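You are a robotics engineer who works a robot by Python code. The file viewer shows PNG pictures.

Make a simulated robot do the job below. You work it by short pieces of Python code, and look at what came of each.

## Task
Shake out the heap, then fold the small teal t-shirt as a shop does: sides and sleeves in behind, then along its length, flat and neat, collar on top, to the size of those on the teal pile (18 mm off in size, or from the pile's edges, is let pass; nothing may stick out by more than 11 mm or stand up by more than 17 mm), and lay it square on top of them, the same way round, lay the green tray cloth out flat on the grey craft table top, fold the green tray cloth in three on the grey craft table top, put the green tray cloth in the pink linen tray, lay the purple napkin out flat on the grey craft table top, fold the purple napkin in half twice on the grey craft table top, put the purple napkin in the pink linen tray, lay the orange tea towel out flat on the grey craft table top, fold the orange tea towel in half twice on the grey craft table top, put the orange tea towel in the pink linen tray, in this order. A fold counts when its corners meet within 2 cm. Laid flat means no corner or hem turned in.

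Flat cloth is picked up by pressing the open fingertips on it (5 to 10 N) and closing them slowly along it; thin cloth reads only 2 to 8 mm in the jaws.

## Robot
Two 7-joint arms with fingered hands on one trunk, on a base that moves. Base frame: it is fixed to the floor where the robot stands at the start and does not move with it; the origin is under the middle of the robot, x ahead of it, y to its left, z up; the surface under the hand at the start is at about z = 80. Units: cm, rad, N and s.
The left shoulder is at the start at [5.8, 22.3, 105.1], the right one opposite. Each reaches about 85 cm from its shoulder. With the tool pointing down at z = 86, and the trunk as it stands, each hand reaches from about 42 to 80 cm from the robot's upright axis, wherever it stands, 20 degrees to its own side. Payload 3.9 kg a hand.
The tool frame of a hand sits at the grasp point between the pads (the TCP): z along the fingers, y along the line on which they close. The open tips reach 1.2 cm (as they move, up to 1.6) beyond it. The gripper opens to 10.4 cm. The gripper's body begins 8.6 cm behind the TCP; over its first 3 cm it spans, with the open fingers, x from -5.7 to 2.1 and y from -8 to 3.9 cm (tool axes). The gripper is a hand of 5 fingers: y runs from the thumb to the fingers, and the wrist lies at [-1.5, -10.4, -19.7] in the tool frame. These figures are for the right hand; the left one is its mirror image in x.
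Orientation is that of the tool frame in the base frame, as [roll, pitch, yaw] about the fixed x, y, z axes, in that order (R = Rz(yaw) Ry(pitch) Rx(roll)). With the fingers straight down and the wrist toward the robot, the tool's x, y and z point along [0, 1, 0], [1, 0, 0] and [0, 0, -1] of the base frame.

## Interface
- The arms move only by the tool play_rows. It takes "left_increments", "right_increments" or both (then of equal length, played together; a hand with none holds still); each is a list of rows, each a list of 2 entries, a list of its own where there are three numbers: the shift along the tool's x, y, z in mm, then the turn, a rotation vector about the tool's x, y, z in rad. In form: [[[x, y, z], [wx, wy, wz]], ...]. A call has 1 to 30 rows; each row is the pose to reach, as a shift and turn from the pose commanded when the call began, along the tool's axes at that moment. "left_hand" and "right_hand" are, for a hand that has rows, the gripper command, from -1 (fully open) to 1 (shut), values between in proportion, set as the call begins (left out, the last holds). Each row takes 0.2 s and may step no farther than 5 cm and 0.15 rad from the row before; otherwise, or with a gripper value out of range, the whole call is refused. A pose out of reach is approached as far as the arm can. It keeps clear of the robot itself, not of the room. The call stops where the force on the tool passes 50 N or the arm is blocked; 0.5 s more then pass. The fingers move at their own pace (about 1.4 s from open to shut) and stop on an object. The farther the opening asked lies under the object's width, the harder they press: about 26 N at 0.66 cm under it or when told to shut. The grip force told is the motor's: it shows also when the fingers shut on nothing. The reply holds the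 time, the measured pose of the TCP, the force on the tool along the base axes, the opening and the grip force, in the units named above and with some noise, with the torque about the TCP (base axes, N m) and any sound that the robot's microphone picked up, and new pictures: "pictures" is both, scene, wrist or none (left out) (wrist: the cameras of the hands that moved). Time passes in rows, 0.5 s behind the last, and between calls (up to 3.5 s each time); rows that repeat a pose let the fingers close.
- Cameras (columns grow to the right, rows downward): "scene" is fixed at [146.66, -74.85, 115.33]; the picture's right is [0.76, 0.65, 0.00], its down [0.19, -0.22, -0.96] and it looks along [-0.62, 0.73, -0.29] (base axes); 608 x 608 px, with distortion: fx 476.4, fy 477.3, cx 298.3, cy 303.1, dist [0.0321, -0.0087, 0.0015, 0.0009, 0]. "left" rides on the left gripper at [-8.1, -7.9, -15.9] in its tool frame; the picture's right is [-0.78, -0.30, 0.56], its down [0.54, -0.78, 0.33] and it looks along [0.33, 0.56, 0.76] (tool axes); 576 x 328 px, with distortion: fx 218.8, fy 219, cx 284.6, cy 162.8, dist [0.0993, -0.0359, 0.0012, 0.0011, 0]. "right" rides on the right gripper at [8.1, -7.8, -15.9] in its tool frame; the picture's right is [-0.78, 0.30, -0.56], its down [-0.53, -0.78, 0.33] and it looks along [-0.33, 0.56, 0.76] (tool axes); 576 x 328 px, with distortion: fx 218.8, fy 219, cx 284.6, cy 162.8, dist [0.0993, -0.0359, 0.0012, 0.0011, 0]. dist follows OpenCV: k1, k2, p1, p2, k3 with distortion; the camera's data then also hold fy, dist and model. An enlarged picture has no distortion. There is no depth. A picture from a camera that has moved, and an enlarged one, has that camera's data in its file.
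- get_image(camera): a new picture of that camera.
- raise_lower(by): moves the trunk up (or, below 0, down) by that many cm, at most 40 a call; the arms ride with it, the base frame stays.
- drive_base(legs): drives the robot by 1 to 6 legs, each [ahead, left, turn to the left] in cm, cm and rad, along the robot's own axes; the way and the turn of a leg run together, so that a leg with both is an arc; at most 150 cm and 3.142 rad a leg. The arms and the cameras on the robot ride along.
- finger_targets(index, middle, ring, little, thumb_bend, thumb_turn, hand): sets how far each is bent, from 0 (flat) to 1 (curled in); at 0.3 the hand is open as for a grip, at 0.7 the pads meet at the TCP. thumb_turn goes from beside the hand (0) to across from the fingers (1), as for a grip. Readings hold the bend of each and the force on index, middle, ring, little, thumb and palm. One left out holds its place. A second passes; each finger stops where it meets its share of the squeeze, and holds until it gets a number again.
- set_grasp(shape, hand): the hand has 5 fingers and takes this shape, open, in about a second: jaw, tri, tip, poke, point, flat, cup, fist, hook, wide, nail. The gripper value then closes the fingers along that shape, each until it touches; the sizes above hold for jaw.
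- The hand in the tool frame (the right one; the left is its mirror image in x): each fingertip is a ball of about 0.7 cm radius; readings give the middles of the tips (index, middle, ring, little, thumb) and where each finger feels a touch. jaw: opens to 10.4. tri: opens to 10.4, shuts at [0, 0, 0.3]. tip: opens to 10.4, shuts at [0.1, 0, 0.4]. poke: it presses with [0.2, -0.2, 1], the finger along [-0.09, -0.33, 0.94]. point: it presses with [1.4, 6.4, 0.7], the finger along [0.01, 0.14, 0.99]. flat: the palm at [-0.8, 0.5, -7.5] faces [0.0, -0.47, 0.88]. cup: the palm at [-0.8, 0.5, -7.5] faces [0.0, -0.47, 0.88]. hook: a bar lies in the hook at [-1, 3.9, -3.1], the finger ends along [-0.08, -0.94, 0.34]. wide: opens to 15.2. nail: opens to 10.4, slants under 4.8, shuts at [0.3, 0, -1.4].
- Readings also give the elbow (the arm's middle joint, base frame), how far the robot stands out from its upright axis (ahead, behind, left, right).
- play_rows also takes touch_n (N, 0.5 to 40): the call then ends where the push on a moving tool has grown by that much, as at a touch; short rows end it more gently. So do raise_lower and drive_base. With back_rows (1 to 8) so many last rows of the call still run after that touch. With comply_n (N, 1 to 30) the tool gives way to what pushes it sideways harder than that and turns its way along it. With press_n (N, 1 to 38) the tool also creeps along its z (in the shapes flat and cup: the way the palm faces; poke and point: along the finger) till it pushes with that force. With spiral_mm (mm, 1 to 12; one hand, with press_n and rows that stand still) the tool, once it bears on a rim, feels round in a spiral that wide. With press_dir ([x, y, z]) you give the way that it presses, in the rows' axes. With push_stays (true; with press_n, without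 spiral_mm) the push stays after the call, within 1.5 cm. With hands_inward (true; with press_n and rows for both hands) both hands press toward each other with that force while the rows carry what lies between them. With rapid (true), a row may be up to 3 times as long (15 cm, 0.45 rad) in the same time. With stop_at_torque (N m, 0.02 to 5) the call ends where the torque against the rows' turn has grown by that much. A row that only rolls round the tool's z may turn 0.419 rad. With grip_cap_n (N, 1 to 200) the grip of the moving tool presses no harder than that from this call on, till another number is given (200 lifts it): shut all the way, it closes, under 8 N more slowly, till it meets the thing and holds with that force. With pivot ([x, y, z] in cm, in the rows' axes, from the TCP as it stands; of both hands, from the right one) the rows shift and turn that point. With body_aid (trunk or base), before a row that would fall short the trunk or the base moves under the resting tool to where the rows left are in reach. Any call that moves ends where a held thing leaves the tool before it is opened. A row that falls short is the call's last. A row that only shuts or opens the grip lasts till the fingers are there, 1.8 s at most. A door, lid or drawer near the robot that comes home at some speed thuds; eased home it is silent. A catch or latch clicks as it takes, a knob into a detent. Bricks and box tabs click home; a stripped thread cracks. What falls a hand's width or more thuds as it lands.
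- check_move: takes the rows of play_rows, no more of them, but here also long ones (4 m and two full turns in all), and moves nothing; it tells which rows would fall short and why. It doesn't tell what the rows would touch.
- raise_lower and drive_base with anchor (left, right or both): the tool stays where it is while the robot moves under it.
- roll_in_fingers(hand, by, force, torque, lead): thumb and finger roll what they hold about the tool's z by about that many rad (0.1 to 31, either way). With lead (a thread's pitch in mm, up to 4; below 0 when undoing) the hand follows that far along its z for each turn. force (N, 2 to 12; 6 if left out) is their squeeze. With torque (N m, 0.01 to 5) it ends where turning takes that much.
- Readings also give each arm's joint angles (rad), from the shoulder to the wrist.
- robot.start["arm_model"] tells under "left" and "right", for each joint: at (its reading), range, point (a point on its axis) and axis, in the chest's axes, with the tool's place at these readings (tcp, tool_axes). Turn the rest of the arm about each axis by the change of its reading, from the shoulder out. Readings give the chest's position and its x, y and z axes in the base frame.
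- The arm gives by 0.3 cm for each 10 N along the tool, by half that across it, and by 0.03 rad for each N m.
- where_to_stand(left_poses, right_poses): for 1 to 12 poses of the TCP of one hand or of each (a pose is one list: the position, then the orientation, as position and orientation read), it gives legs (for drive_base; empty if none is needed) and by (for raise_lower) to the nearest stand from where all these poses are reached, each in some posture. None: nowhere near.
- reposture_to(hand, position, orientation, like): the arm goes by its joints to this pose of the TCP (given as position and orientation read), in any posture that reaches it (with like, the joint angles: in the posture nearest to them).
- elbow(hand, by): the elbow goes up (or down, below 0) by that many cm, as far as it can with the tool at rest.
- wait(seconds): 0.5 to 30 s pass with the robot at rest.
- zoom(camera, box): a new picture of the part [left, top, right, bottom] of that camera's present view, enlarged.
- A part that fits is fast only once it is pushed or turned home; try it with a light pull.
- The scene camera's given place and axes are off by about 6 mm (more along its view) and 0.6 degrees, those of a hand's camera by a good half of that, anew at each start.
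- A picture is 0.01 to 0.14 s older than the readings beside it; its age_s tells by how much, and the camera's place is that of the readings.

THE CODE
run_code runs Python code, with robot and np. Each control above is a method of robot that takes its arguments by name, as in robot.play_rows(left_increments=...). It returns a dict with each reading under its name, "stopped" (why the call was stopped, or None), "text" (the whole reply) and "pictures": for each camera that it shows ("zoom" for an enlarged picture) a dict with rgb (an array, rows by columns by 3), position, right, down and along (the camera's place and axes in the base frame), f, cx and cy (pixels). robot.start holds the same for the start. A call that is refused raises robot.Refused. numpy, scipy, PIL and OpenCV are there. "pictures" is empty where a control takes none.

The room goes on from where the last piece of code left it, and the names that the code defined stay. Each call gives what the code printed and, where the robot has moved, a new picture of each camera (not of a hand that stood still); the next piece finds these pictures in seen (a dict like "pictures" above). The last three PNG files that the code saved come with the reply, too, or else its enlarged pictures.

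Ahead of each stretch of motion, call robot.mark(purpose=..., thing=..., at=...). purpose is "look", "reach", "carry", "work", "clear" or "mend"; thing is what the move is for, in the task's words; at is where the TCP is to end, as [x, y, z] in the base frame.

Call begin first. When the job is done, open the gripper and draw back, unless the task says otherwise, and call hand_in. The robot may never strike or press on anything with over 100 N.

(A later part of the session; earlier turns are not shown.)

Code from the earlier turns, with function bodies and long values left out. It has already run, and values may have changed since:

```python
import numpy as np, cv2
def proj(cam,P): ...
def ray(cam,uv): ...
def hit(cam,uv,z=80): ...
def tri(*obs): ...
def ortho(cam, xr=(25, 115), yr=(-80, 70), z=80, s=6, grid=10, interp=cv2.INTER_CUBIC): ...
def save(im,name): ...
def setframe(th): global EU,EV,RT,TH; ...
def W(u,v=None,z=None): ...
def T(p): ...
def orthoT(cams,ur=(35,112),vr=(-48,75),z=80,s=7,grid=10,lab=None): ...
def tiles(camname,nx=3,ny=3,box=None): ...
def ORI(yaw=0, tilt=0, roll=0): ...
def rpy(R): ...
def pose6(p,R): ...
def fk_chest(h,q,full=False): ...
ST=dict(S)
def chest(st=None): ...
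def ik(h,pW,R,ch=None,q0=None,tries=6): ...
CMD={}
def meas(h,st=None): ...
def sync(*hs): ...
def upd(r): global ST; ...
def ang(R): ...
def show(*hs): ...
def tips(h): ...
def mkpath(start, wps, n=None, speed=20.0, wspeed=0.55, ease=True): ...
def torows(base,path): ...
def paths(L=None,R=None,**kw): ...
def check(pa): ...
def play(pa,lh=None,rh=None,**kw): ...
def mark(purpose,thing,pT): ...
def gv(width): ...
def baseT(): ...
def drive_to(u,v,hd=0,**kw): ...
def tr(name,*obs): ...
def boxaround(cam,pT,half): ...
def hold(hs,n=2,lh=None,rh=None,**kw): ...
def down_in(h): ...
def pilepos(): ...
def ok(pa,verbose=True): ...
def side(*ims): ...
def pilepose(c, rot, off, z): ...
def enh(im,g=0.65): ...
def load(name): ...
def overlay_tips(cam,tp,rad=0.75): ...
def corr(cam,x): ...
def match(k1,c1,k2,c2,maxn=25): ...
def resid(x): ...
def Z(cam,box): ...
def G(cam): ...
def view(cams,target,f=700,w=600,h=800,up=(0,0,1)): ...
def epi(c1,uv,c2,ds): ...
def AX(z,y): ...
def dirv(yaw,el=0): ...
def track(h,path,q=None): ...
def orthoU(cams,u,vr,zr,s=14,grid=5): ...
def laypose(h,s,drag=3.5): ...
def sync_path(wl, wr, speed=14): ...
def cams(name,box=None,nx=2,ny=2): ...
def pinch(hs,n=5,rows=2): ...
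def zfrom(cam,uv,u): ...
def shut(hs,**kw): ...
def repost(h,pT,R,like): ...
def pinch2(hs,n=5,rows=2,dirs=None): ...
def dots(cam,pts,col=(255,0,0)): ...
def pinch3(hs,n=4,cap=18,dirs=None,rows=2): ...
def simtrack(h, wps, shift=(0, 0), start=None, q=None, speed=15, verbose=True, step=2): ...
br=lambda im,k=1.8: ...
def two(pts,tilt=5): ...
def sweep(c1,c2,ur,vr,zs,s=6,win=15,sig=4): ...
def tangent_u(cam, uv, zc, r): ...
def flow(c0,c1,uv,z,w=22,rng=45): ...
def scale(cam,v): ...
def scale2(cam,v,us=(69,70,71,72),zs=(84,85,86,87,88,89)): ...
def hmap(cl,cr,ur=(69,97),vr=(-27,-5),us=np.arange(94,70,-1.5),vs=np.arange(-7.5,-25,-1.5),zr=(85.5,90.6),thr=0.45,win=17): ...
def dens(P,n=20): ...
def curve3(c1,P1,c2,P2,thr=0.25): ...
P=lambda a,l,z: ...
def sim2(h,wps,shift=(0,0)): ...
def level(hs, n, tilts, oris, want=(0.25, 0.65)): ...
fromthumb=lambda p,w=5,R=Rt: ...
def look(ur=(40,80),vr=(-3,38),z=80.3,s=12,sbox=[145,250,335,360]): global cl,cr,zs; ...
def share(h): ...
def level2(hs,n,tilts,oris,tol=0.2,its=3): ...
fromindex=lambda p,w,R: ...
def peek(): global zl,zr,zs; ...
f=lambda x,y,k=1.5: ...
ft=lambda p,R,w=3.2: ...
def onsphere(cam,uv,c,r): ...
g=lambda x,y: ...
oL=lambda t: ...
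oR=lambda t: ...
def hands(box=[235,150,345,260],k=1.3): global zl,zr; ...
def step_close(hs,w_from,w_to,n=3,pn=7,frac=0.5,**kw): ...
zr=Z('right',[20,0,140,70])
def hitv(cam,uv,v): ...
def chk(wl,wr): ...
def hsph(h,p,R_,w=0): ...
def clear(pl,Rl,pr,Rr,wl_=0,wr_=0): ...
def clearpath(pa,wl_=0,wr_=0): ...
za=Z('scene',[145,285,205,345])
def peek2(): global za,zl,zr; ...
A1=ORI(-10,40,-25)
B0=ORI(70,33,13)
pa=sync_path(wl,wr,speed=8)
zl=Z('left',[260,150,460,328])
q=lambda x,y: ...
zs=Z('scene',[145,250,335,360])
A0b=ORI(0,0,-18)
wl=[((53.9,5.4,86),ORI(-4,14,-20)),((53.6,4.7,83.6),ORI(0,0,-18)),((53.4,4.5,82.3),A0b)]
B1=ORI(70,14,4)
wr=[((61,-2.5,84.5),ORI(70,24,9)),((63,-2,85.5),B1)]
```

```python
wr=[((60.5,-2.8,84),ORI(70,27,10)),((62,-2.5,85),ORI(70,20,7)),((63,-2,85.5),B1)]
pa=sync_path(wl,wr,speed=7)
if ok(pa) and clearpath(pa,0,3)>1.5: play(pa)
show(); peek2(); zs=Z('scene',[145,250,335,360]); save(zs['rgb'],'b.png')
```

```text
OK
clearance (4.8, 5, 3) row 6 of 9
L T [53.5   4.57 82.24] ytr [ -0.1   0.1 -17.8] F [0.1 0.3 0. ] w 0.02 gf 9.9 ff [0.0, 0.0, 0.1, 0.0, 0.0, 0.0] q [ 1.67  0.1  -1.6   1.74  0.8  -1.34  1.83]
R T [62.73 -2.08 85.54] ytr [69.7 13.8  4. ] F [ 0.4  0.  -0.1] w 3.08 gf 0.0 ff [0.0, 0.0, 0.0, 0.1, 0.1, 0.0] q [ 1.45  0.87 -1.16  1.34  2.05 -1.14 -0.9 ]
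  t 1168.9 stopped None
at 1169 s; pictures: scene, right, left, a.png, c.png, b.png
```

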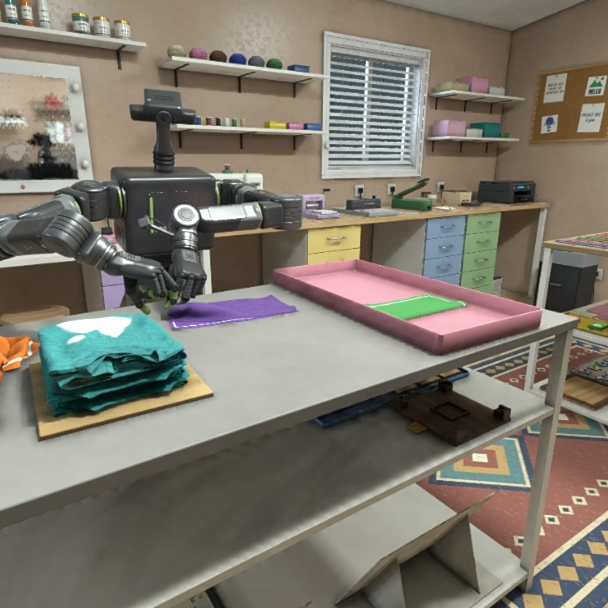

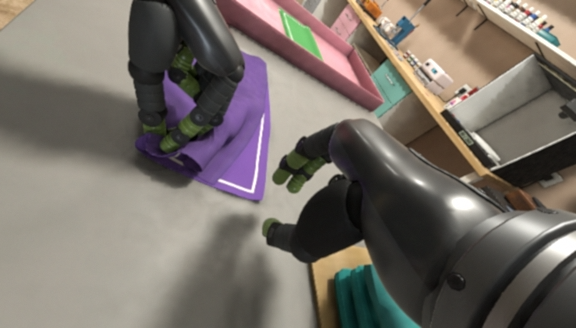

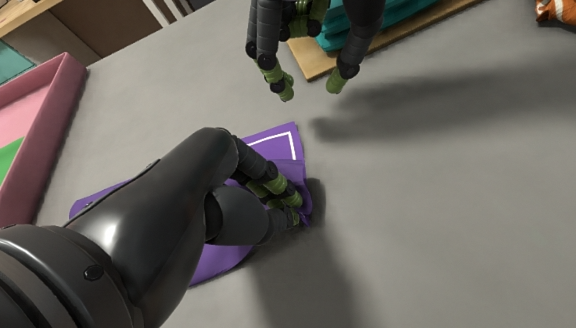

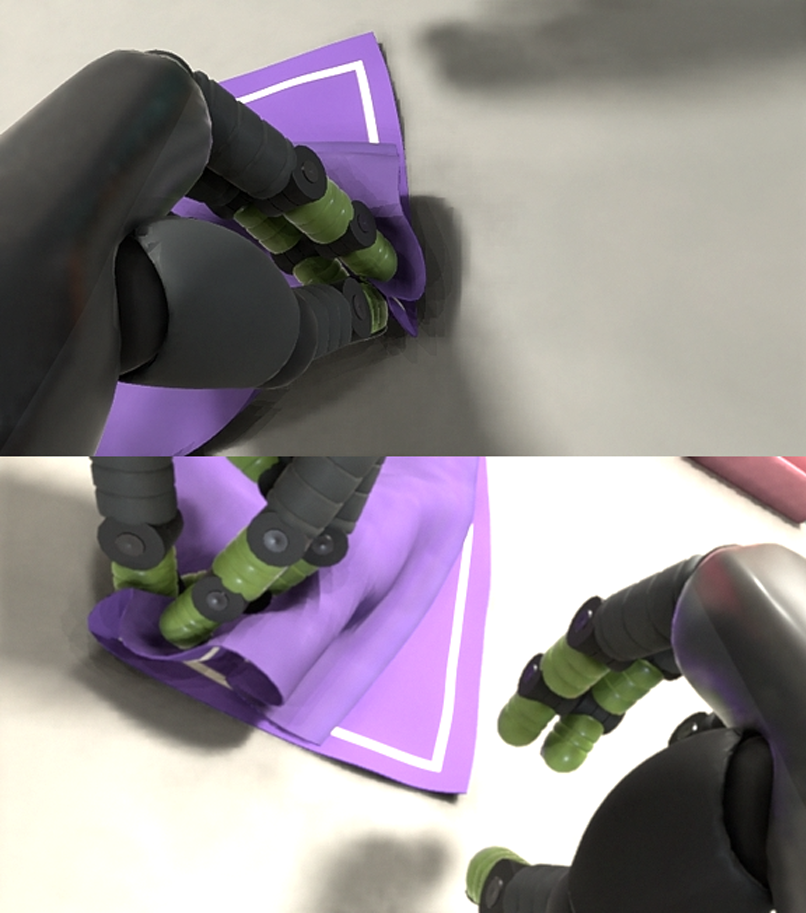

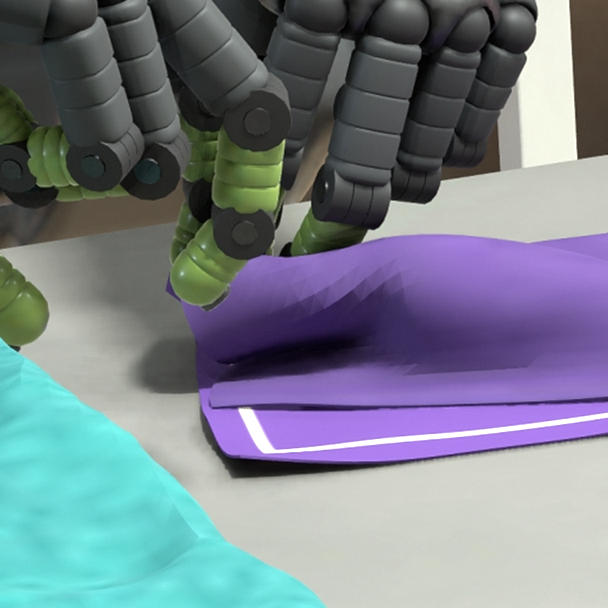

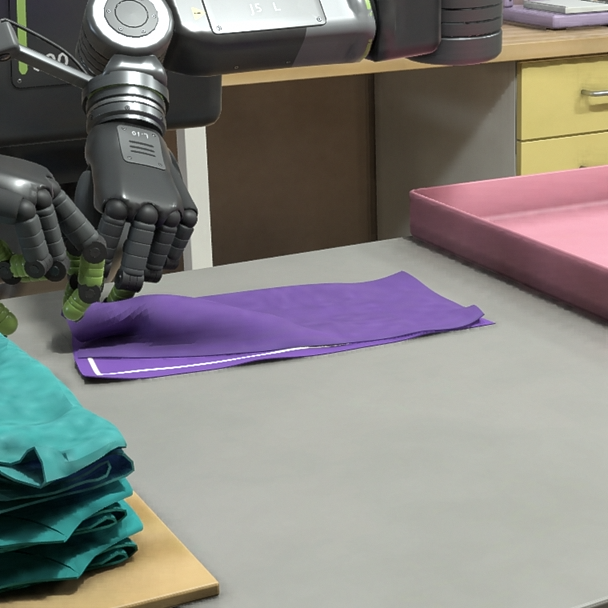

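```python
tr('topcorner',(zr,q(322,745)),(zl,(397/1.4,146/1.4))); tr('botcorner',(zr,q(466,793)),(zl,(372/1.4,32/1.4))); tr('Snose',(zr,q(283,697)),(zl,(405/1.4,215/1.4)))
A0c=ORI(0,16,-18); B2=ORI(78,12,20)
wl=[((52.9,4.5,82.3),ORI(0,8,-18)),((52.4,4.5,82.3),A0c)]
wr=[(fromthumb((60.5,1.5,84.5),3.0,B2),B2),(fromthumb((59.3,3.4,83.3),3.0,B2),B2)]
pa=sync_path(wl,wr,speed=7)
if ok(pa) and clearpath(pa,0,3)>1.2: play(pa)
show(); print(np.round(tips('right'),1)); peek2()
```

```text
topcorner [58.49  1.62 80.02] [0.1 0.1]
botcorner [63.81  0.63 80.41] [0.04 0.04]
Snose [56.32  2.55 80.31] [0.78 0.78]
OK
clearance (2.7, 6, 0) row 4 of 7
L T [52.53  4.62 82.15] ytr [ -0.2  16.2 -17.9] F [0.4 1.3 0.1] w 0.02 gf 10.0 ff [0.0, 0.1, 0.0, 0.1, 0.1, 0.0] q [ 1.67  0.08 -1.74  1.88  0.46 -1.45  2.02]
R T [59.68  5.53 83.88] ytr [78.1 11.9 19.9] F [-0.2 -0.3 -0.7] w 3.08 gf 0.0 ff [0.1, 0.0, 0.1, 0.0, 0.0, 0.0] q [ 1.48  0.64 -1.21  1.15  2.16 -1.37 -0.87]
  t 1170.7 stopped None
[[59.1  7.9 84.2]
 [60.8  7.7 83.7]
 [63.5  3.1 88. ]
 [64.8  2.7 88.3]
 [59.1  3.4 83.1]]
at 1171 s; pictures: scene, right, left, a.png, c.png
```

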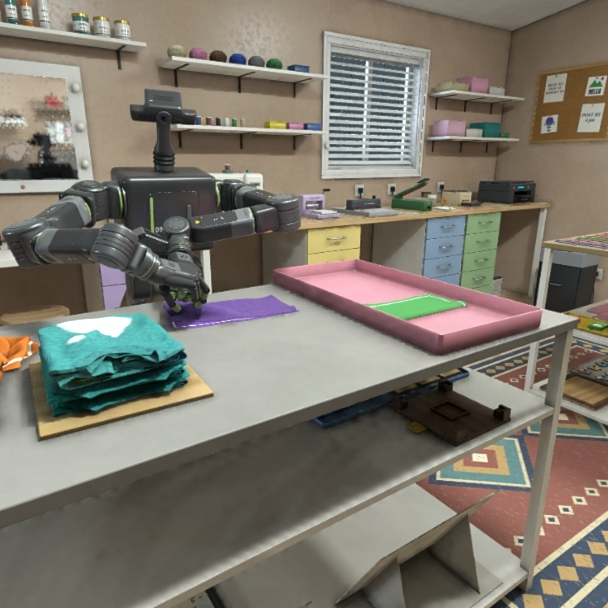

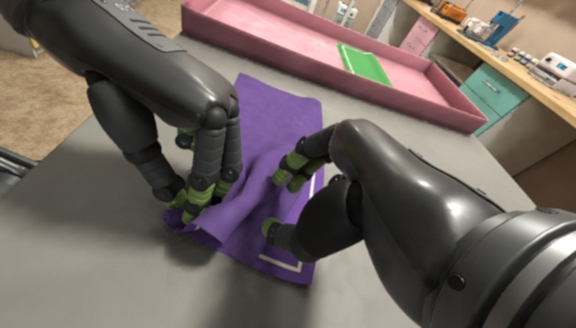

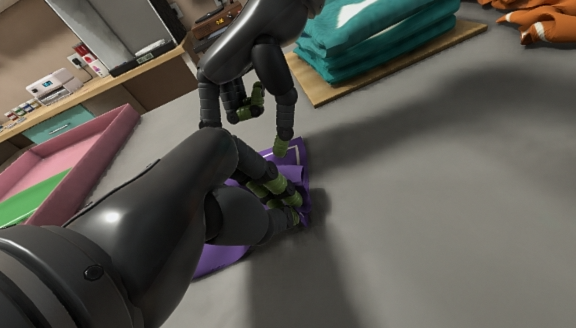

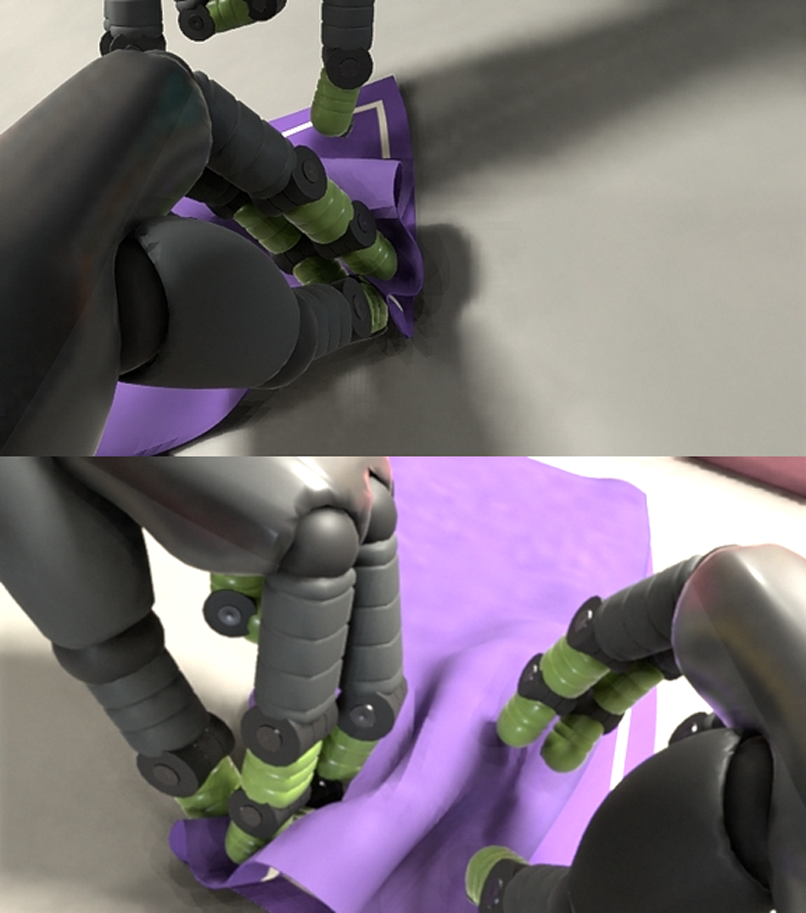

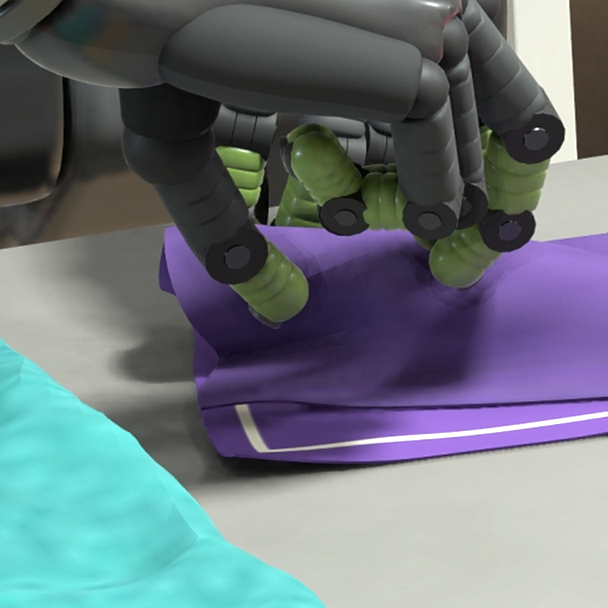

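```python
zr=Z('right',[150,150,340,300]); zl=Z('left',[230,110,380,270])
print([np.round(T(hit(za,uv,80.35)),1) for uv in [(200,408),(300,402),(450,403),(235,457)]])
B2=ORI(80,12,20)
pa=paths(R=[(fromthumb((58.6,3.6,81.9),3.0,B2),B2),(fromthumb((57.9,3.7,81.45),3.0,B2),B2)],speed=4)
if clearpath(pa,0,3)>0.8:
    play(pa,touch_n=4)
    for i in range(2):
        hold(['right'],2,press_n=2.5,press_dir=down_in('right'))
        if ST['right_wrist_force'][2]>1.2: break
show(); print(np.round(tips('right'),1)); peek2()
```

```text
[array([59.3,  1.1, 80.4]), array([60.2,  3.5, 80.4]), array([62.3,  6.8, 80.4]), array([63.5,  0.7, 80.4])]
clearance (2.6, 4, 0) row 3 of 4
L T [52.55  4.64 82.15] ytr [ -0.2  16.1 -17.9] F [-0.2  0.   0. ] w 0.02 gf 9.8 ff [0.1, 0.0, 0.0, 0.0, 0.1, 0.1] q [ 1.67  0.08 -1.74  1.88  0.46 -1.45  2.02]
R T [58.32  5.69 81.79] ytr [79.8 12.2 20.2] F [-0.6  0.5  1.6] w 3.08 gf 0.0 ff [0.1, 0.0, 0.0, 0.0, 0.1, 0.1] q [ 1.42  0.65 -1.2   1.2   2.15 -1.36 -0.9 ]
  t 1173.5 stopped None
[[57.7  8.  82.2]
 [59.4  7.9 81.6]
 [62.3  3.3 85.9]
 [63.5  3.  86.2]
 [57.8  3.6 81. ]]
at 1174 s; pictures: scene, right, a.png, c.png
```

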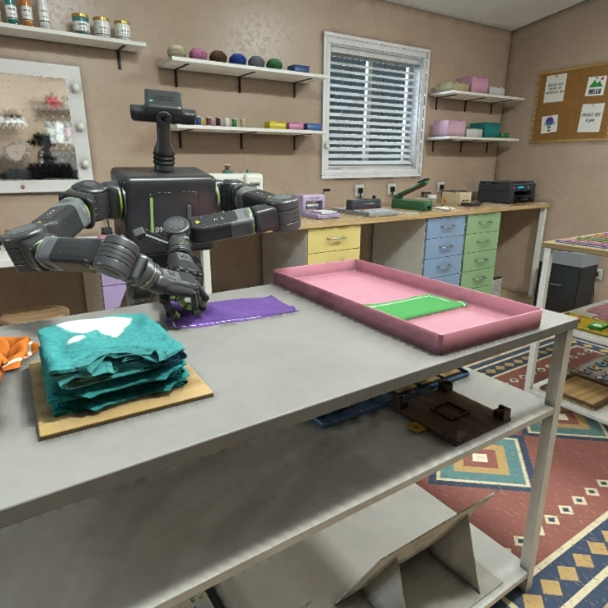

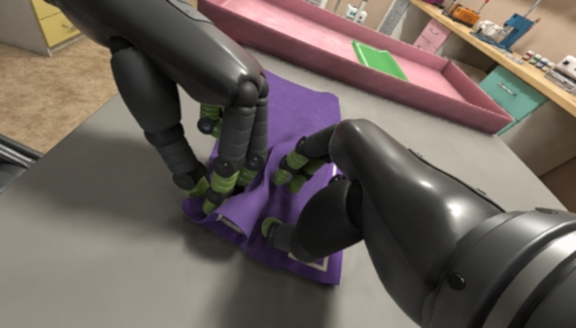

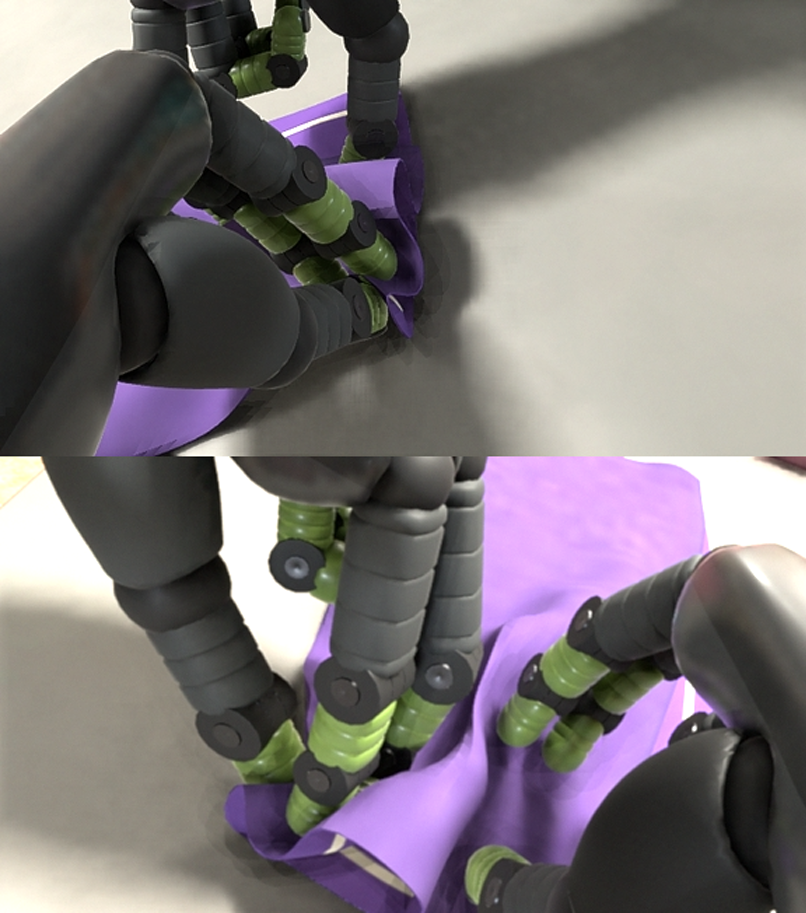

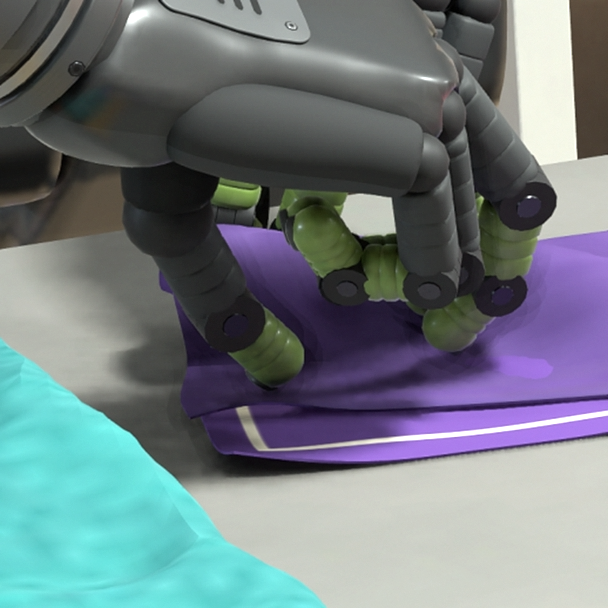

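```python
p=T(CMD['right'][0])
pa={'right':[(W(p+np.array([2.7,0.1,0])*k/5),B2) for k in range(1,6)]}
play(pa,press_n=2.5,press_dir=down_in('right'))
show(); print(np.round(tips('right'),1)); peek2()
```

```text
L T [52.55  4.65 82.15] ytr [ -0.2  16.1 -17.9] F [ 0.5  0.  -0.2] w 0.02 gf 10.1 ff [0.0, 0.0, 0.1, 0.1, 0.0, 0.0] q [ 1.67  0.08 -1.74  1.88  0.46 -1.45  2.02]
R T [61.01  5.94 81.71] ytr [80.4 11.9 19.9] F [-1.5 -0.8  3.1] w 2.93 gf 0.0 ff [0.1, 0.0, 0.0, 0.0, 0.1, 0.1] q [ 1.46  0.56 -1.2   1.02  2.14 -1.42 -0.96]
  t 1174.9 stopped None
[[60.4  8.3 82.1]
 [62.1  8.1 81.5]
 [65.   3.6 85.9]
 [66.2  3.4 86.1]
 [60.4  3.9 81. ]]
at 1175 s; pictures: scene, right, a.png, c.png
```

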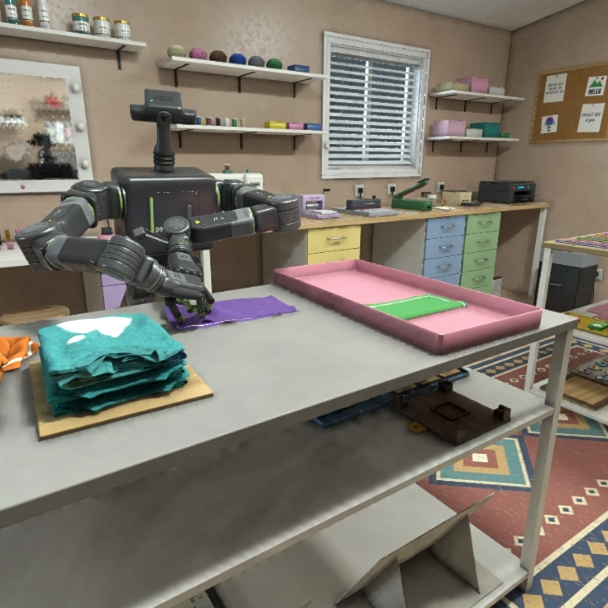

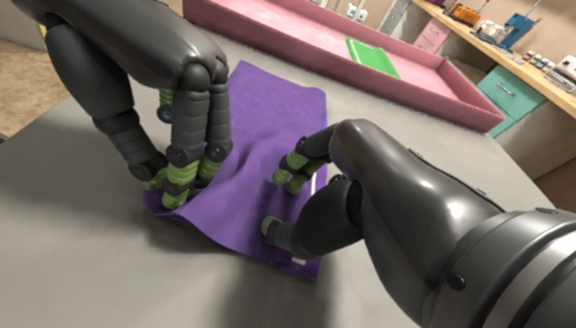

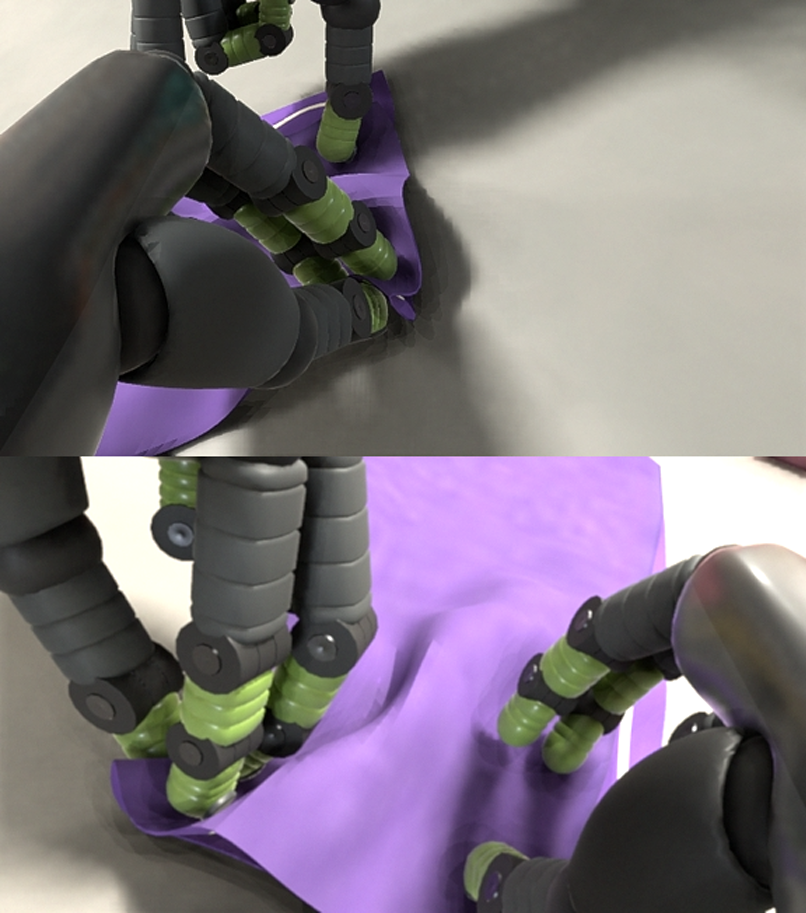

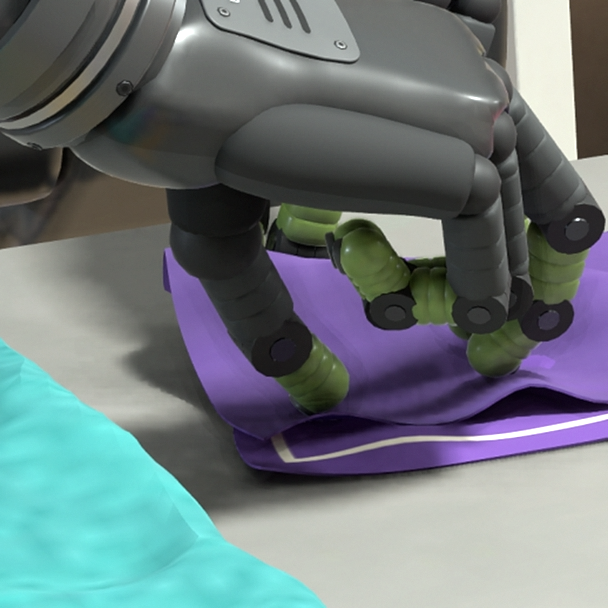

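```python
print([np.round(T(hit(za,uv,80.4)),1) for uv in [(263,441),(252,468),(400,425),(400,473)]])
play(paths(L=[((52.5,4.6,82.0),ORI(0,-2,-16))],speed=5))
p=T(CMD['right'][0]); B3=ORI(82,10,14)
pa=paths(R=[(fromthumb(tips('right')[4]+[2.5,0,0],3.0,B3),B3)],n=5)
play(pa,press_n=2.5,press_dir=down_in('right'))
show(); print(np.round(tips('right'),1)); peek2()
zr=Z('right',[200,170,380,320]); save(br(zr['rgb'],1.6),'b.png')
```

```text
[array([62.8,  1.6, 80.4]), array([64.7,  0.7, 80.4]), array([63.5,  5. , 80.4]), array([67. ,  3.7, 80.4])]
L T [52.48  4.56 81.79] ytr [ -0.2  -1.9 -15.8] F [ 0.7 -0.1  0.7] w 0.02 gf 9.7 ff [0.1, 0.0, 0.0, 0.0, 0.0, 0.1] q [ 1.68  0.08 -1.61  1.73  0.85 -1.36  1.82]
R T [63.37  5.82 81.79] ytr [81.9  9.8 14. ] F [-1.1  0.4  3.7] w 2.93 gf 0.1 ff [0.1, 0.0, 0.1, 0.0, 0.0, 0.0] q [ 1.49  0.52 -1.21  0.96  2.08 -1.41 -1.02]
  t 1178.3 stopped None
[[62.7  8.2 82. ]
 [64.5  8.  81.6]
 [66.9  3.8 86.4]
 [68.1  3.5 86.8]
 [63.   3.6 81.1]]
at 1178 s; pictures: scene, right, left, a.png, c.png, b.png
```

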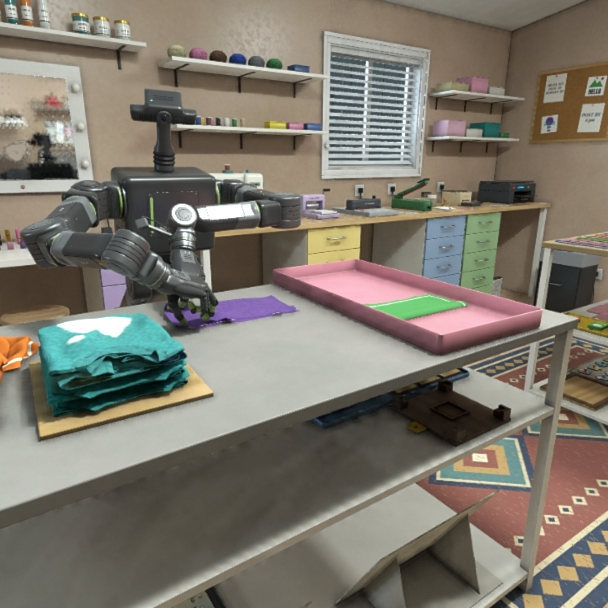

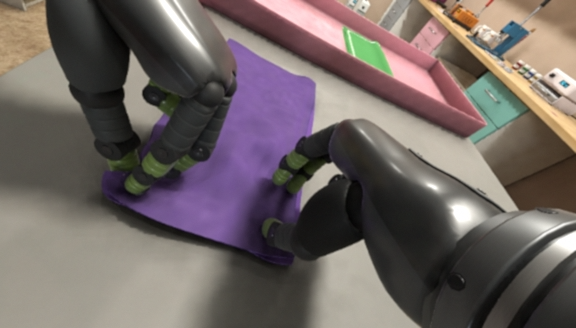

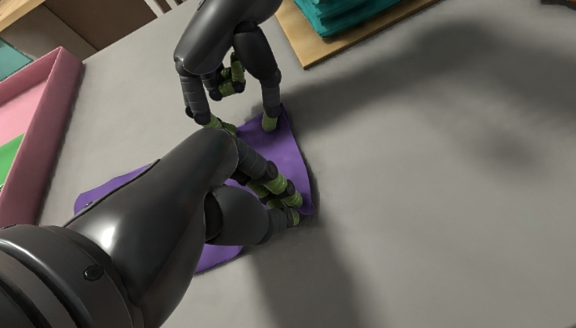

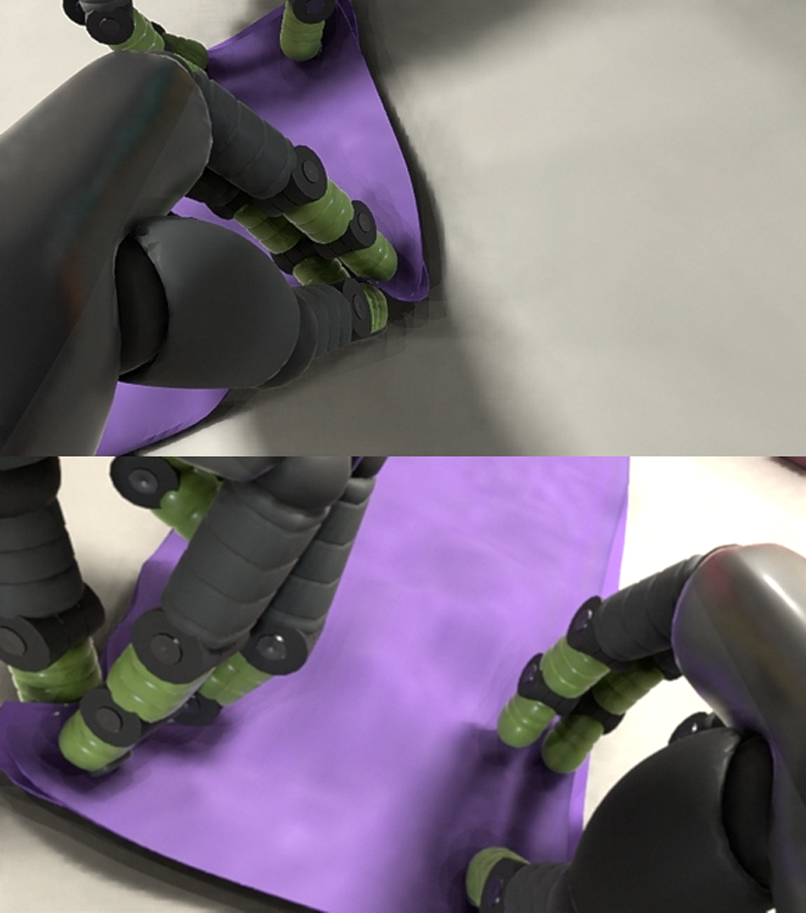

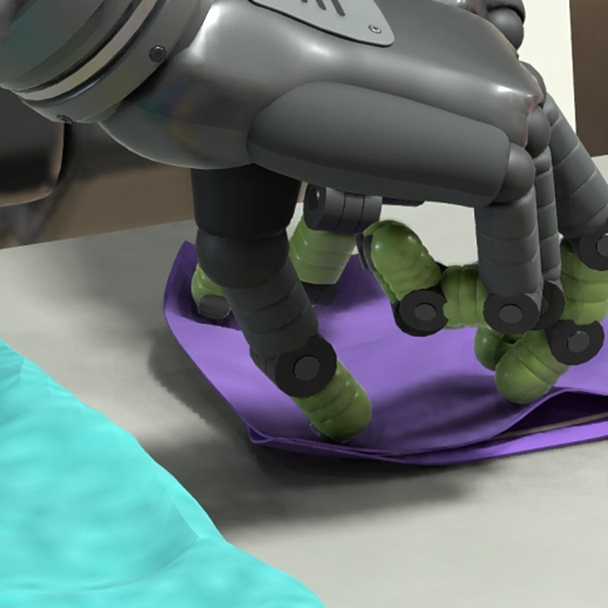

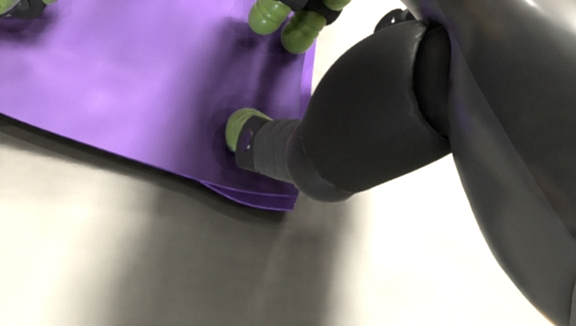

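```python
tr('bot',(zr,(293,209)),(za,(252,440))); tr('top',(zr,(296,196)),(za,(267,438)))
B4=ORI(64,-0.5,0); wB=3.6
fromfing=lambda p,w,R_: np.array(p,float)-(w/2+0.72)*T(R_[:,1])-0.38*T(R_[:,2])
wr=[(T(CMD['right'][0])+[-0.1,-0.3,1.4],ORI(79,8,11)),(fromfing((62.4,4.8,82.6),wB,B4),B4),(fromfing((62.4,4.6,81.5),wB,B4),B4)]
A2=ORI(0,-3,-22)
wl=[((52.5,4.6,81.9),ORI(0,-2,-17)),((52.5,4.6,82.0),A2),((52.5,4.6,82.0),A2)]
pa=sync_path(wl,wr,speed=5)
mark('reach','purple napkin',wr[-1][0])
if ok(pa) and clearpath(pa,0,wB)>1.2:
    play(pa,rh=gv(wB))
    for i in range(2):
        hold(['right'],2,press_n=5)
        if ST['right_wrist_force'][2]>2.5: break
    show(); print(share('right')); print(np.round(tips('right'),1)); peek2()
    zr=Z('right',[170,150,350,300]); save(br(zr['rgb'],1.6),'b.png')
```

```text
bot [64.84  0.91 81.26] [0.21 0.21]
top [64.89  1.32 81.28] [0.25 0.25]
OK
clearance (1.9, 21, 21) row 5 of 7
L T [52.59  4.72 81.91] ytr [  0.   -2.8 -21.7] F [1.  0.2 0.9] w 0.02 gf 10.4 ff [0.0, 0.0, 0.0, 0.0, 0.0, 0.0] q [ 1.64  0.14 -1.59  1.77  0.81 -1.29  1.86]
R T [61.36  2.18 81.39] ytr [64.1 -0.1 -0.1] F [-0.7  0.3  4.4] w 3.5 gf 0.0 ff [0.0, 0.0, 0.0, 0.1, 0.1, 0.0] q [ 1.53  0.8  -1.34  1.53  1.69 -1.05 -0.48]
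  t 1181.6 stopped None
(-0.13626342632513233, 4.4)
[[61.6  4.9 80.9]
 [63.2  4.  81. ]
 [63.3  0.4 87. ]
 [64.3 -0.1 87.7]
 [60.2 -0.3 81.1]]
at 1182 s; pictures: scene, right, left, a.png, c.png, b.png
```

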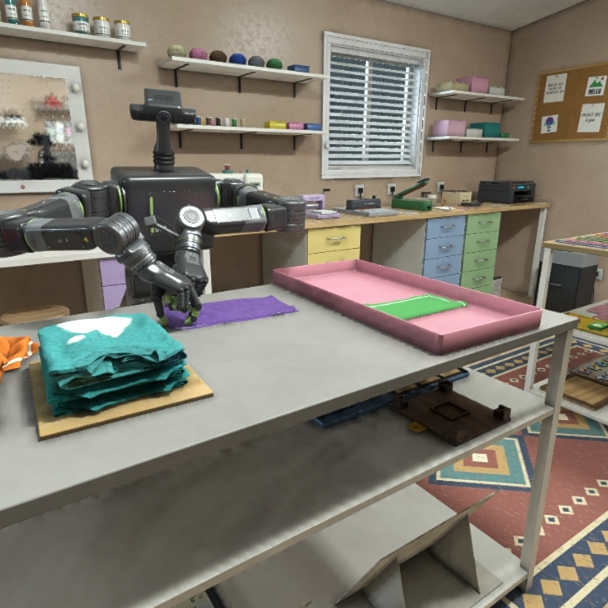

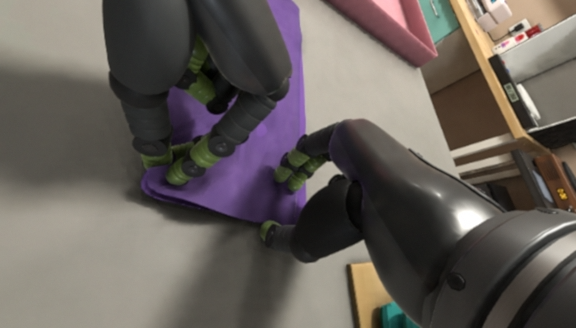

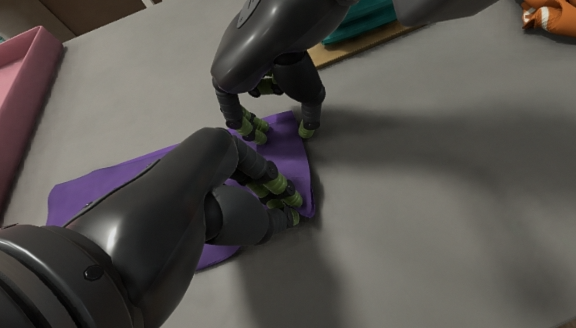

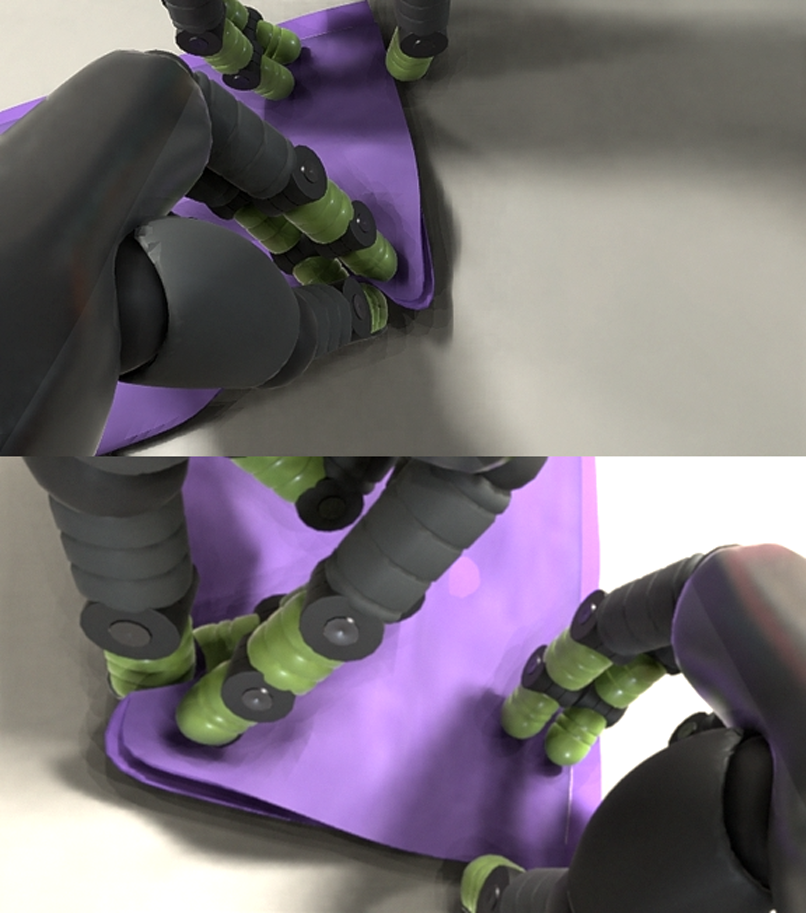

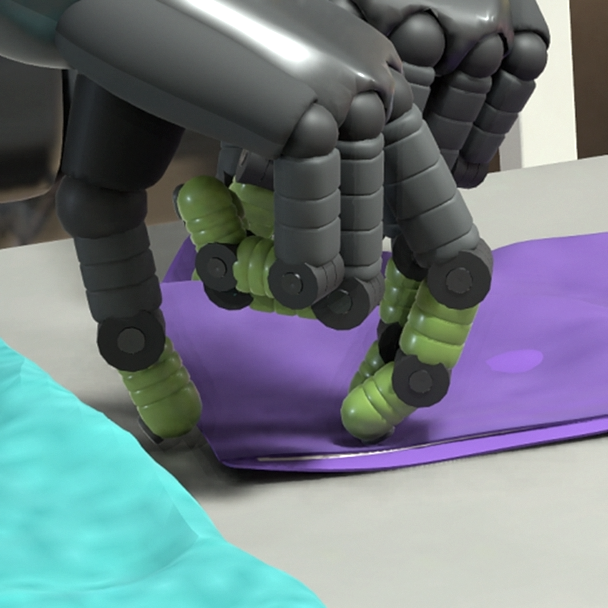

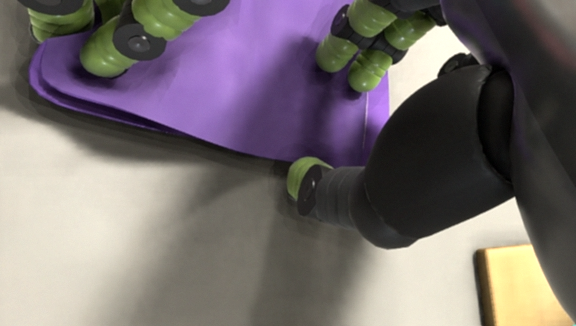

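```python
p=T(CMD['right'][0]); y=T(B4[:,1]); B5=ORI(64,0.8,0)
pa={'right':[(W(p+(np.array([1.0,0.0,0])-0.4*y)*k/3),B5) for k in (1,2,3)]}
play(pa,rh=gv(4.4),press_n=4)
A3=ORI(0,-8,-30)
pa=paths(L=[((53.3,4.9,85.0),A3)],speed=4)
if clearpath(pa,0,4.4)>1.2: play(pa,touch_n=6)
show(); print(share('right')); print(np.round(tips('right'),1)); peek2()
zr=Z('right',[170,150,350,300]); save(br(zr['rgb'],1.6),'b.png')
```

```text
clearance (2.8, 5, 10) row 4 of 5
L T [53.41  5.   84.71] ytr [ -0.2  -7.9 -29.8] F [ 0.   0.2 -0.1] w 0.02 gf 10.3 ff [0.0, 0.0, 0.1, 0.0, 0.0, 0.0] q [ 1.62  0.22 -1.49  1.77  0.91 -1.21  1.83]
R T [62.19  1.87 81.21] ytr [64.1  0.7 -0.1] F [-0.2  0.9  2.3] w 4.38 gf 0.0 ff [0.0, 0.0, 0.0, 0.0, 0.3, 0.1] q [ 1.52  0.8  -1.33  1.5   1.71 -1.04 -0.52]
  t 1184.5 stopped None
(-0.0722195167793287, 2.3)
[[62.7  4.9 80.8]
 [64.2  4.1 80.8]
 [64.1  0.1 86.8]
 [65.1 -0.4 87.5]
 [60.9 -0.8 80.9]]
at 1185 s; pictures: scene, right, left, a.png, c.png, b.png
```

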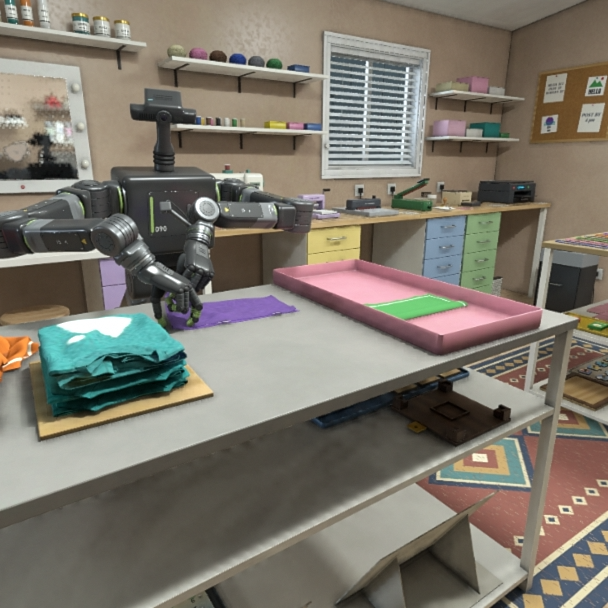

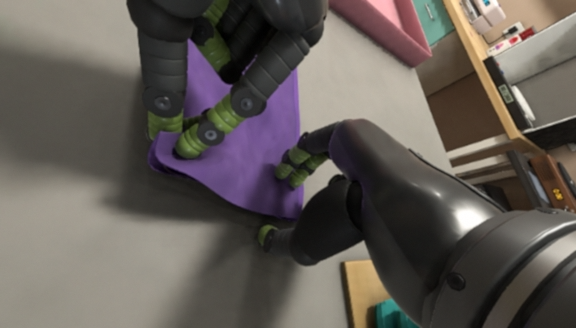

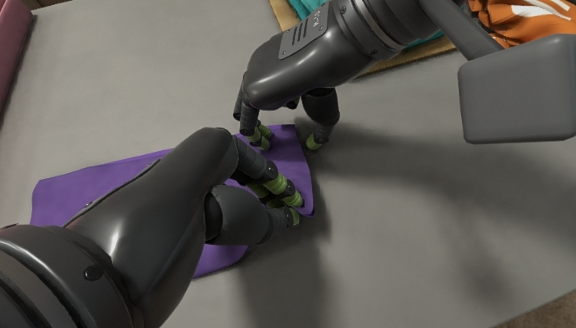

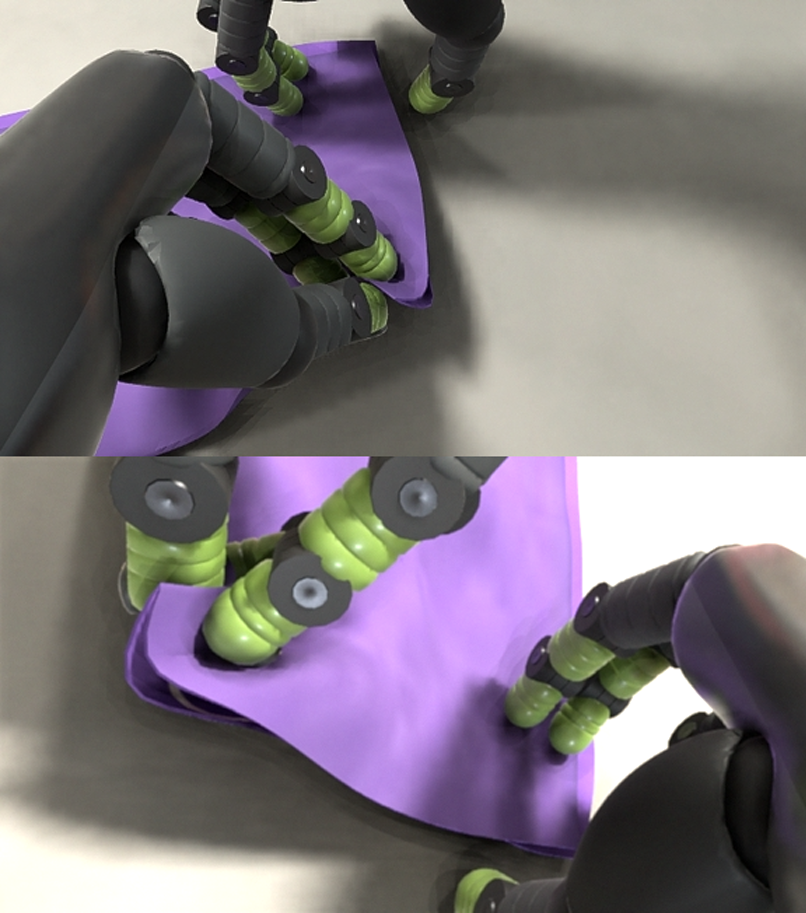

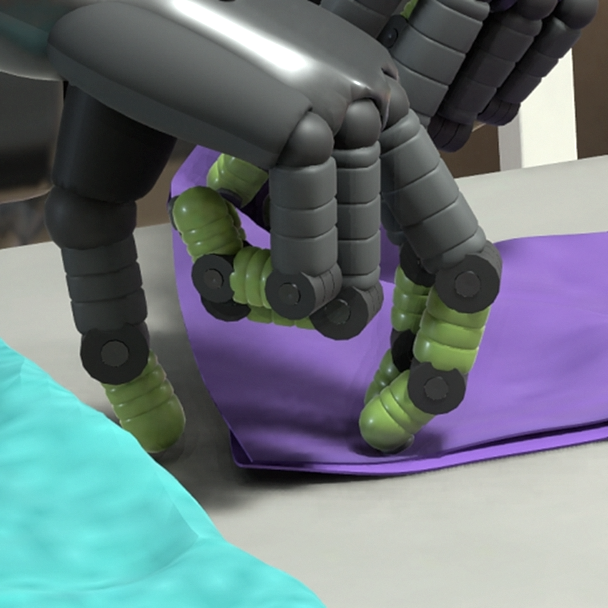

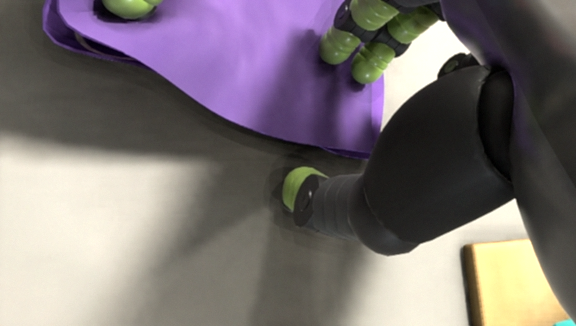

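```python
curve3(zr,np.array([(135,60),(170,82),(200,103),(240,125),(280,139),(330,149),(367,157)]),za,np.array([(172,215),(176,270),(184,325),(197,365),(215,408),(230,433),(233,452),(237,467)]))
curve3(zr,np.array([(135,60),(170,82),(200,103),(240,125),(280,139),(330,149),(367,157)]),zl,np.array([(428,290),(426,230),(420,185),(410,150),(395,115),(384,80),(375,41)])/1.4)
```

```text
[135  60] [[54.0, 2.4, 84.1]]
[170  82] [[55.1, 2.1, 83.7]]
[200 103] [[56.2, 1.7, 82.9], [57.5, 2.6, 78.9]]
[240 125] [[58.2, 1.5, 81.3], [58.6, 1.7, 80.2], [59.2, 2.0, 78.9]]
[280 139] [[59.5, 1.0, 81.6], [60.9, 1.5, 79.1]]
[330 149] [[61.2, 0.6, 82.2], [62.7, 0.9, 79.9]]
[367 157] [[62.1, 0.2, 83.1], [63.3, 0.4, 81.5], [63.9, 0.5, 80.8]]
[135  60] [[53.9, 2.3, 84.7]]
[170  82] [[54.9, 1.9, 84.2]]
[200 103] [[56.0, 1.6, 83.5]]
[240 125] [[57.7, 1.2, 82.4]]
[280 139] [[59.6, 1.0, 81.5]]
[330 149] [[62.0, 0.8, 81.0]]
[367 157] [[63.9, 0.5, 80.8]]
at 1185 s; pictures: none, as the robot has not moved
```

```python
fm=(tips('right')[0]+tips('right')[1])/2
for yw in (58,54,50):
  for A_ in [ORI(0,-12,-38),ORI(0,-8,-42),ORI(-15,-8,-38),ORI(-25,-5,-35)]:
    B_=ORI(yw,0.8,0); print(yw,np.round(ang(A_)),clear((53.8,5.3,86.3),A_,fromfing(fm,5.0,B_),B_,0,5.0),clear((53.8,5.3,86.3),A_,fromfing(fm,0,B_),B_,0,0))
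```

```text
58 [  0. -12. -38.] (2.3, 5, 10) (3.0, 5, 10)
58 [ -0.  -8. -42.] (2.6, 5, 10) (3.2, 5, 10)
58 [-15.  -8. -38.] (1.8, 5, 10) (2.6, 9, 14)
58 [-25.  -5. -35.] (1.8, 6, 10) (2.0, 9, 14)
54 [  0. -12. -38.] (2.3, 5, 10) (3.1, 5, 10)
54 [ -0.  -8. -42.] (2.5, 5, 10) (3.3, 5, 10)
54 [-15.  -8. -38.] (1.7, 5, 10) (2.5, 9, 14)
54 [-25.  -5. -35.] (1.7, 6, 10) (1.9, 9, 14)
50 [  0. -12. -38.] (2.2, 5, 10) (3.1, 5, 14)
50 [ -0.  -8. -42.] (2.5, 5, 10) (3.3, 5, 14)
50 [-15.  -8. -38.] (1.7, 5, 10) (2.4, 9, 14)
50 [-25.  -5. -35.] (1.7, 6, 10) (1.8, 9, 14)
at 1185 s; pictures: none, as the robot has not moved
```

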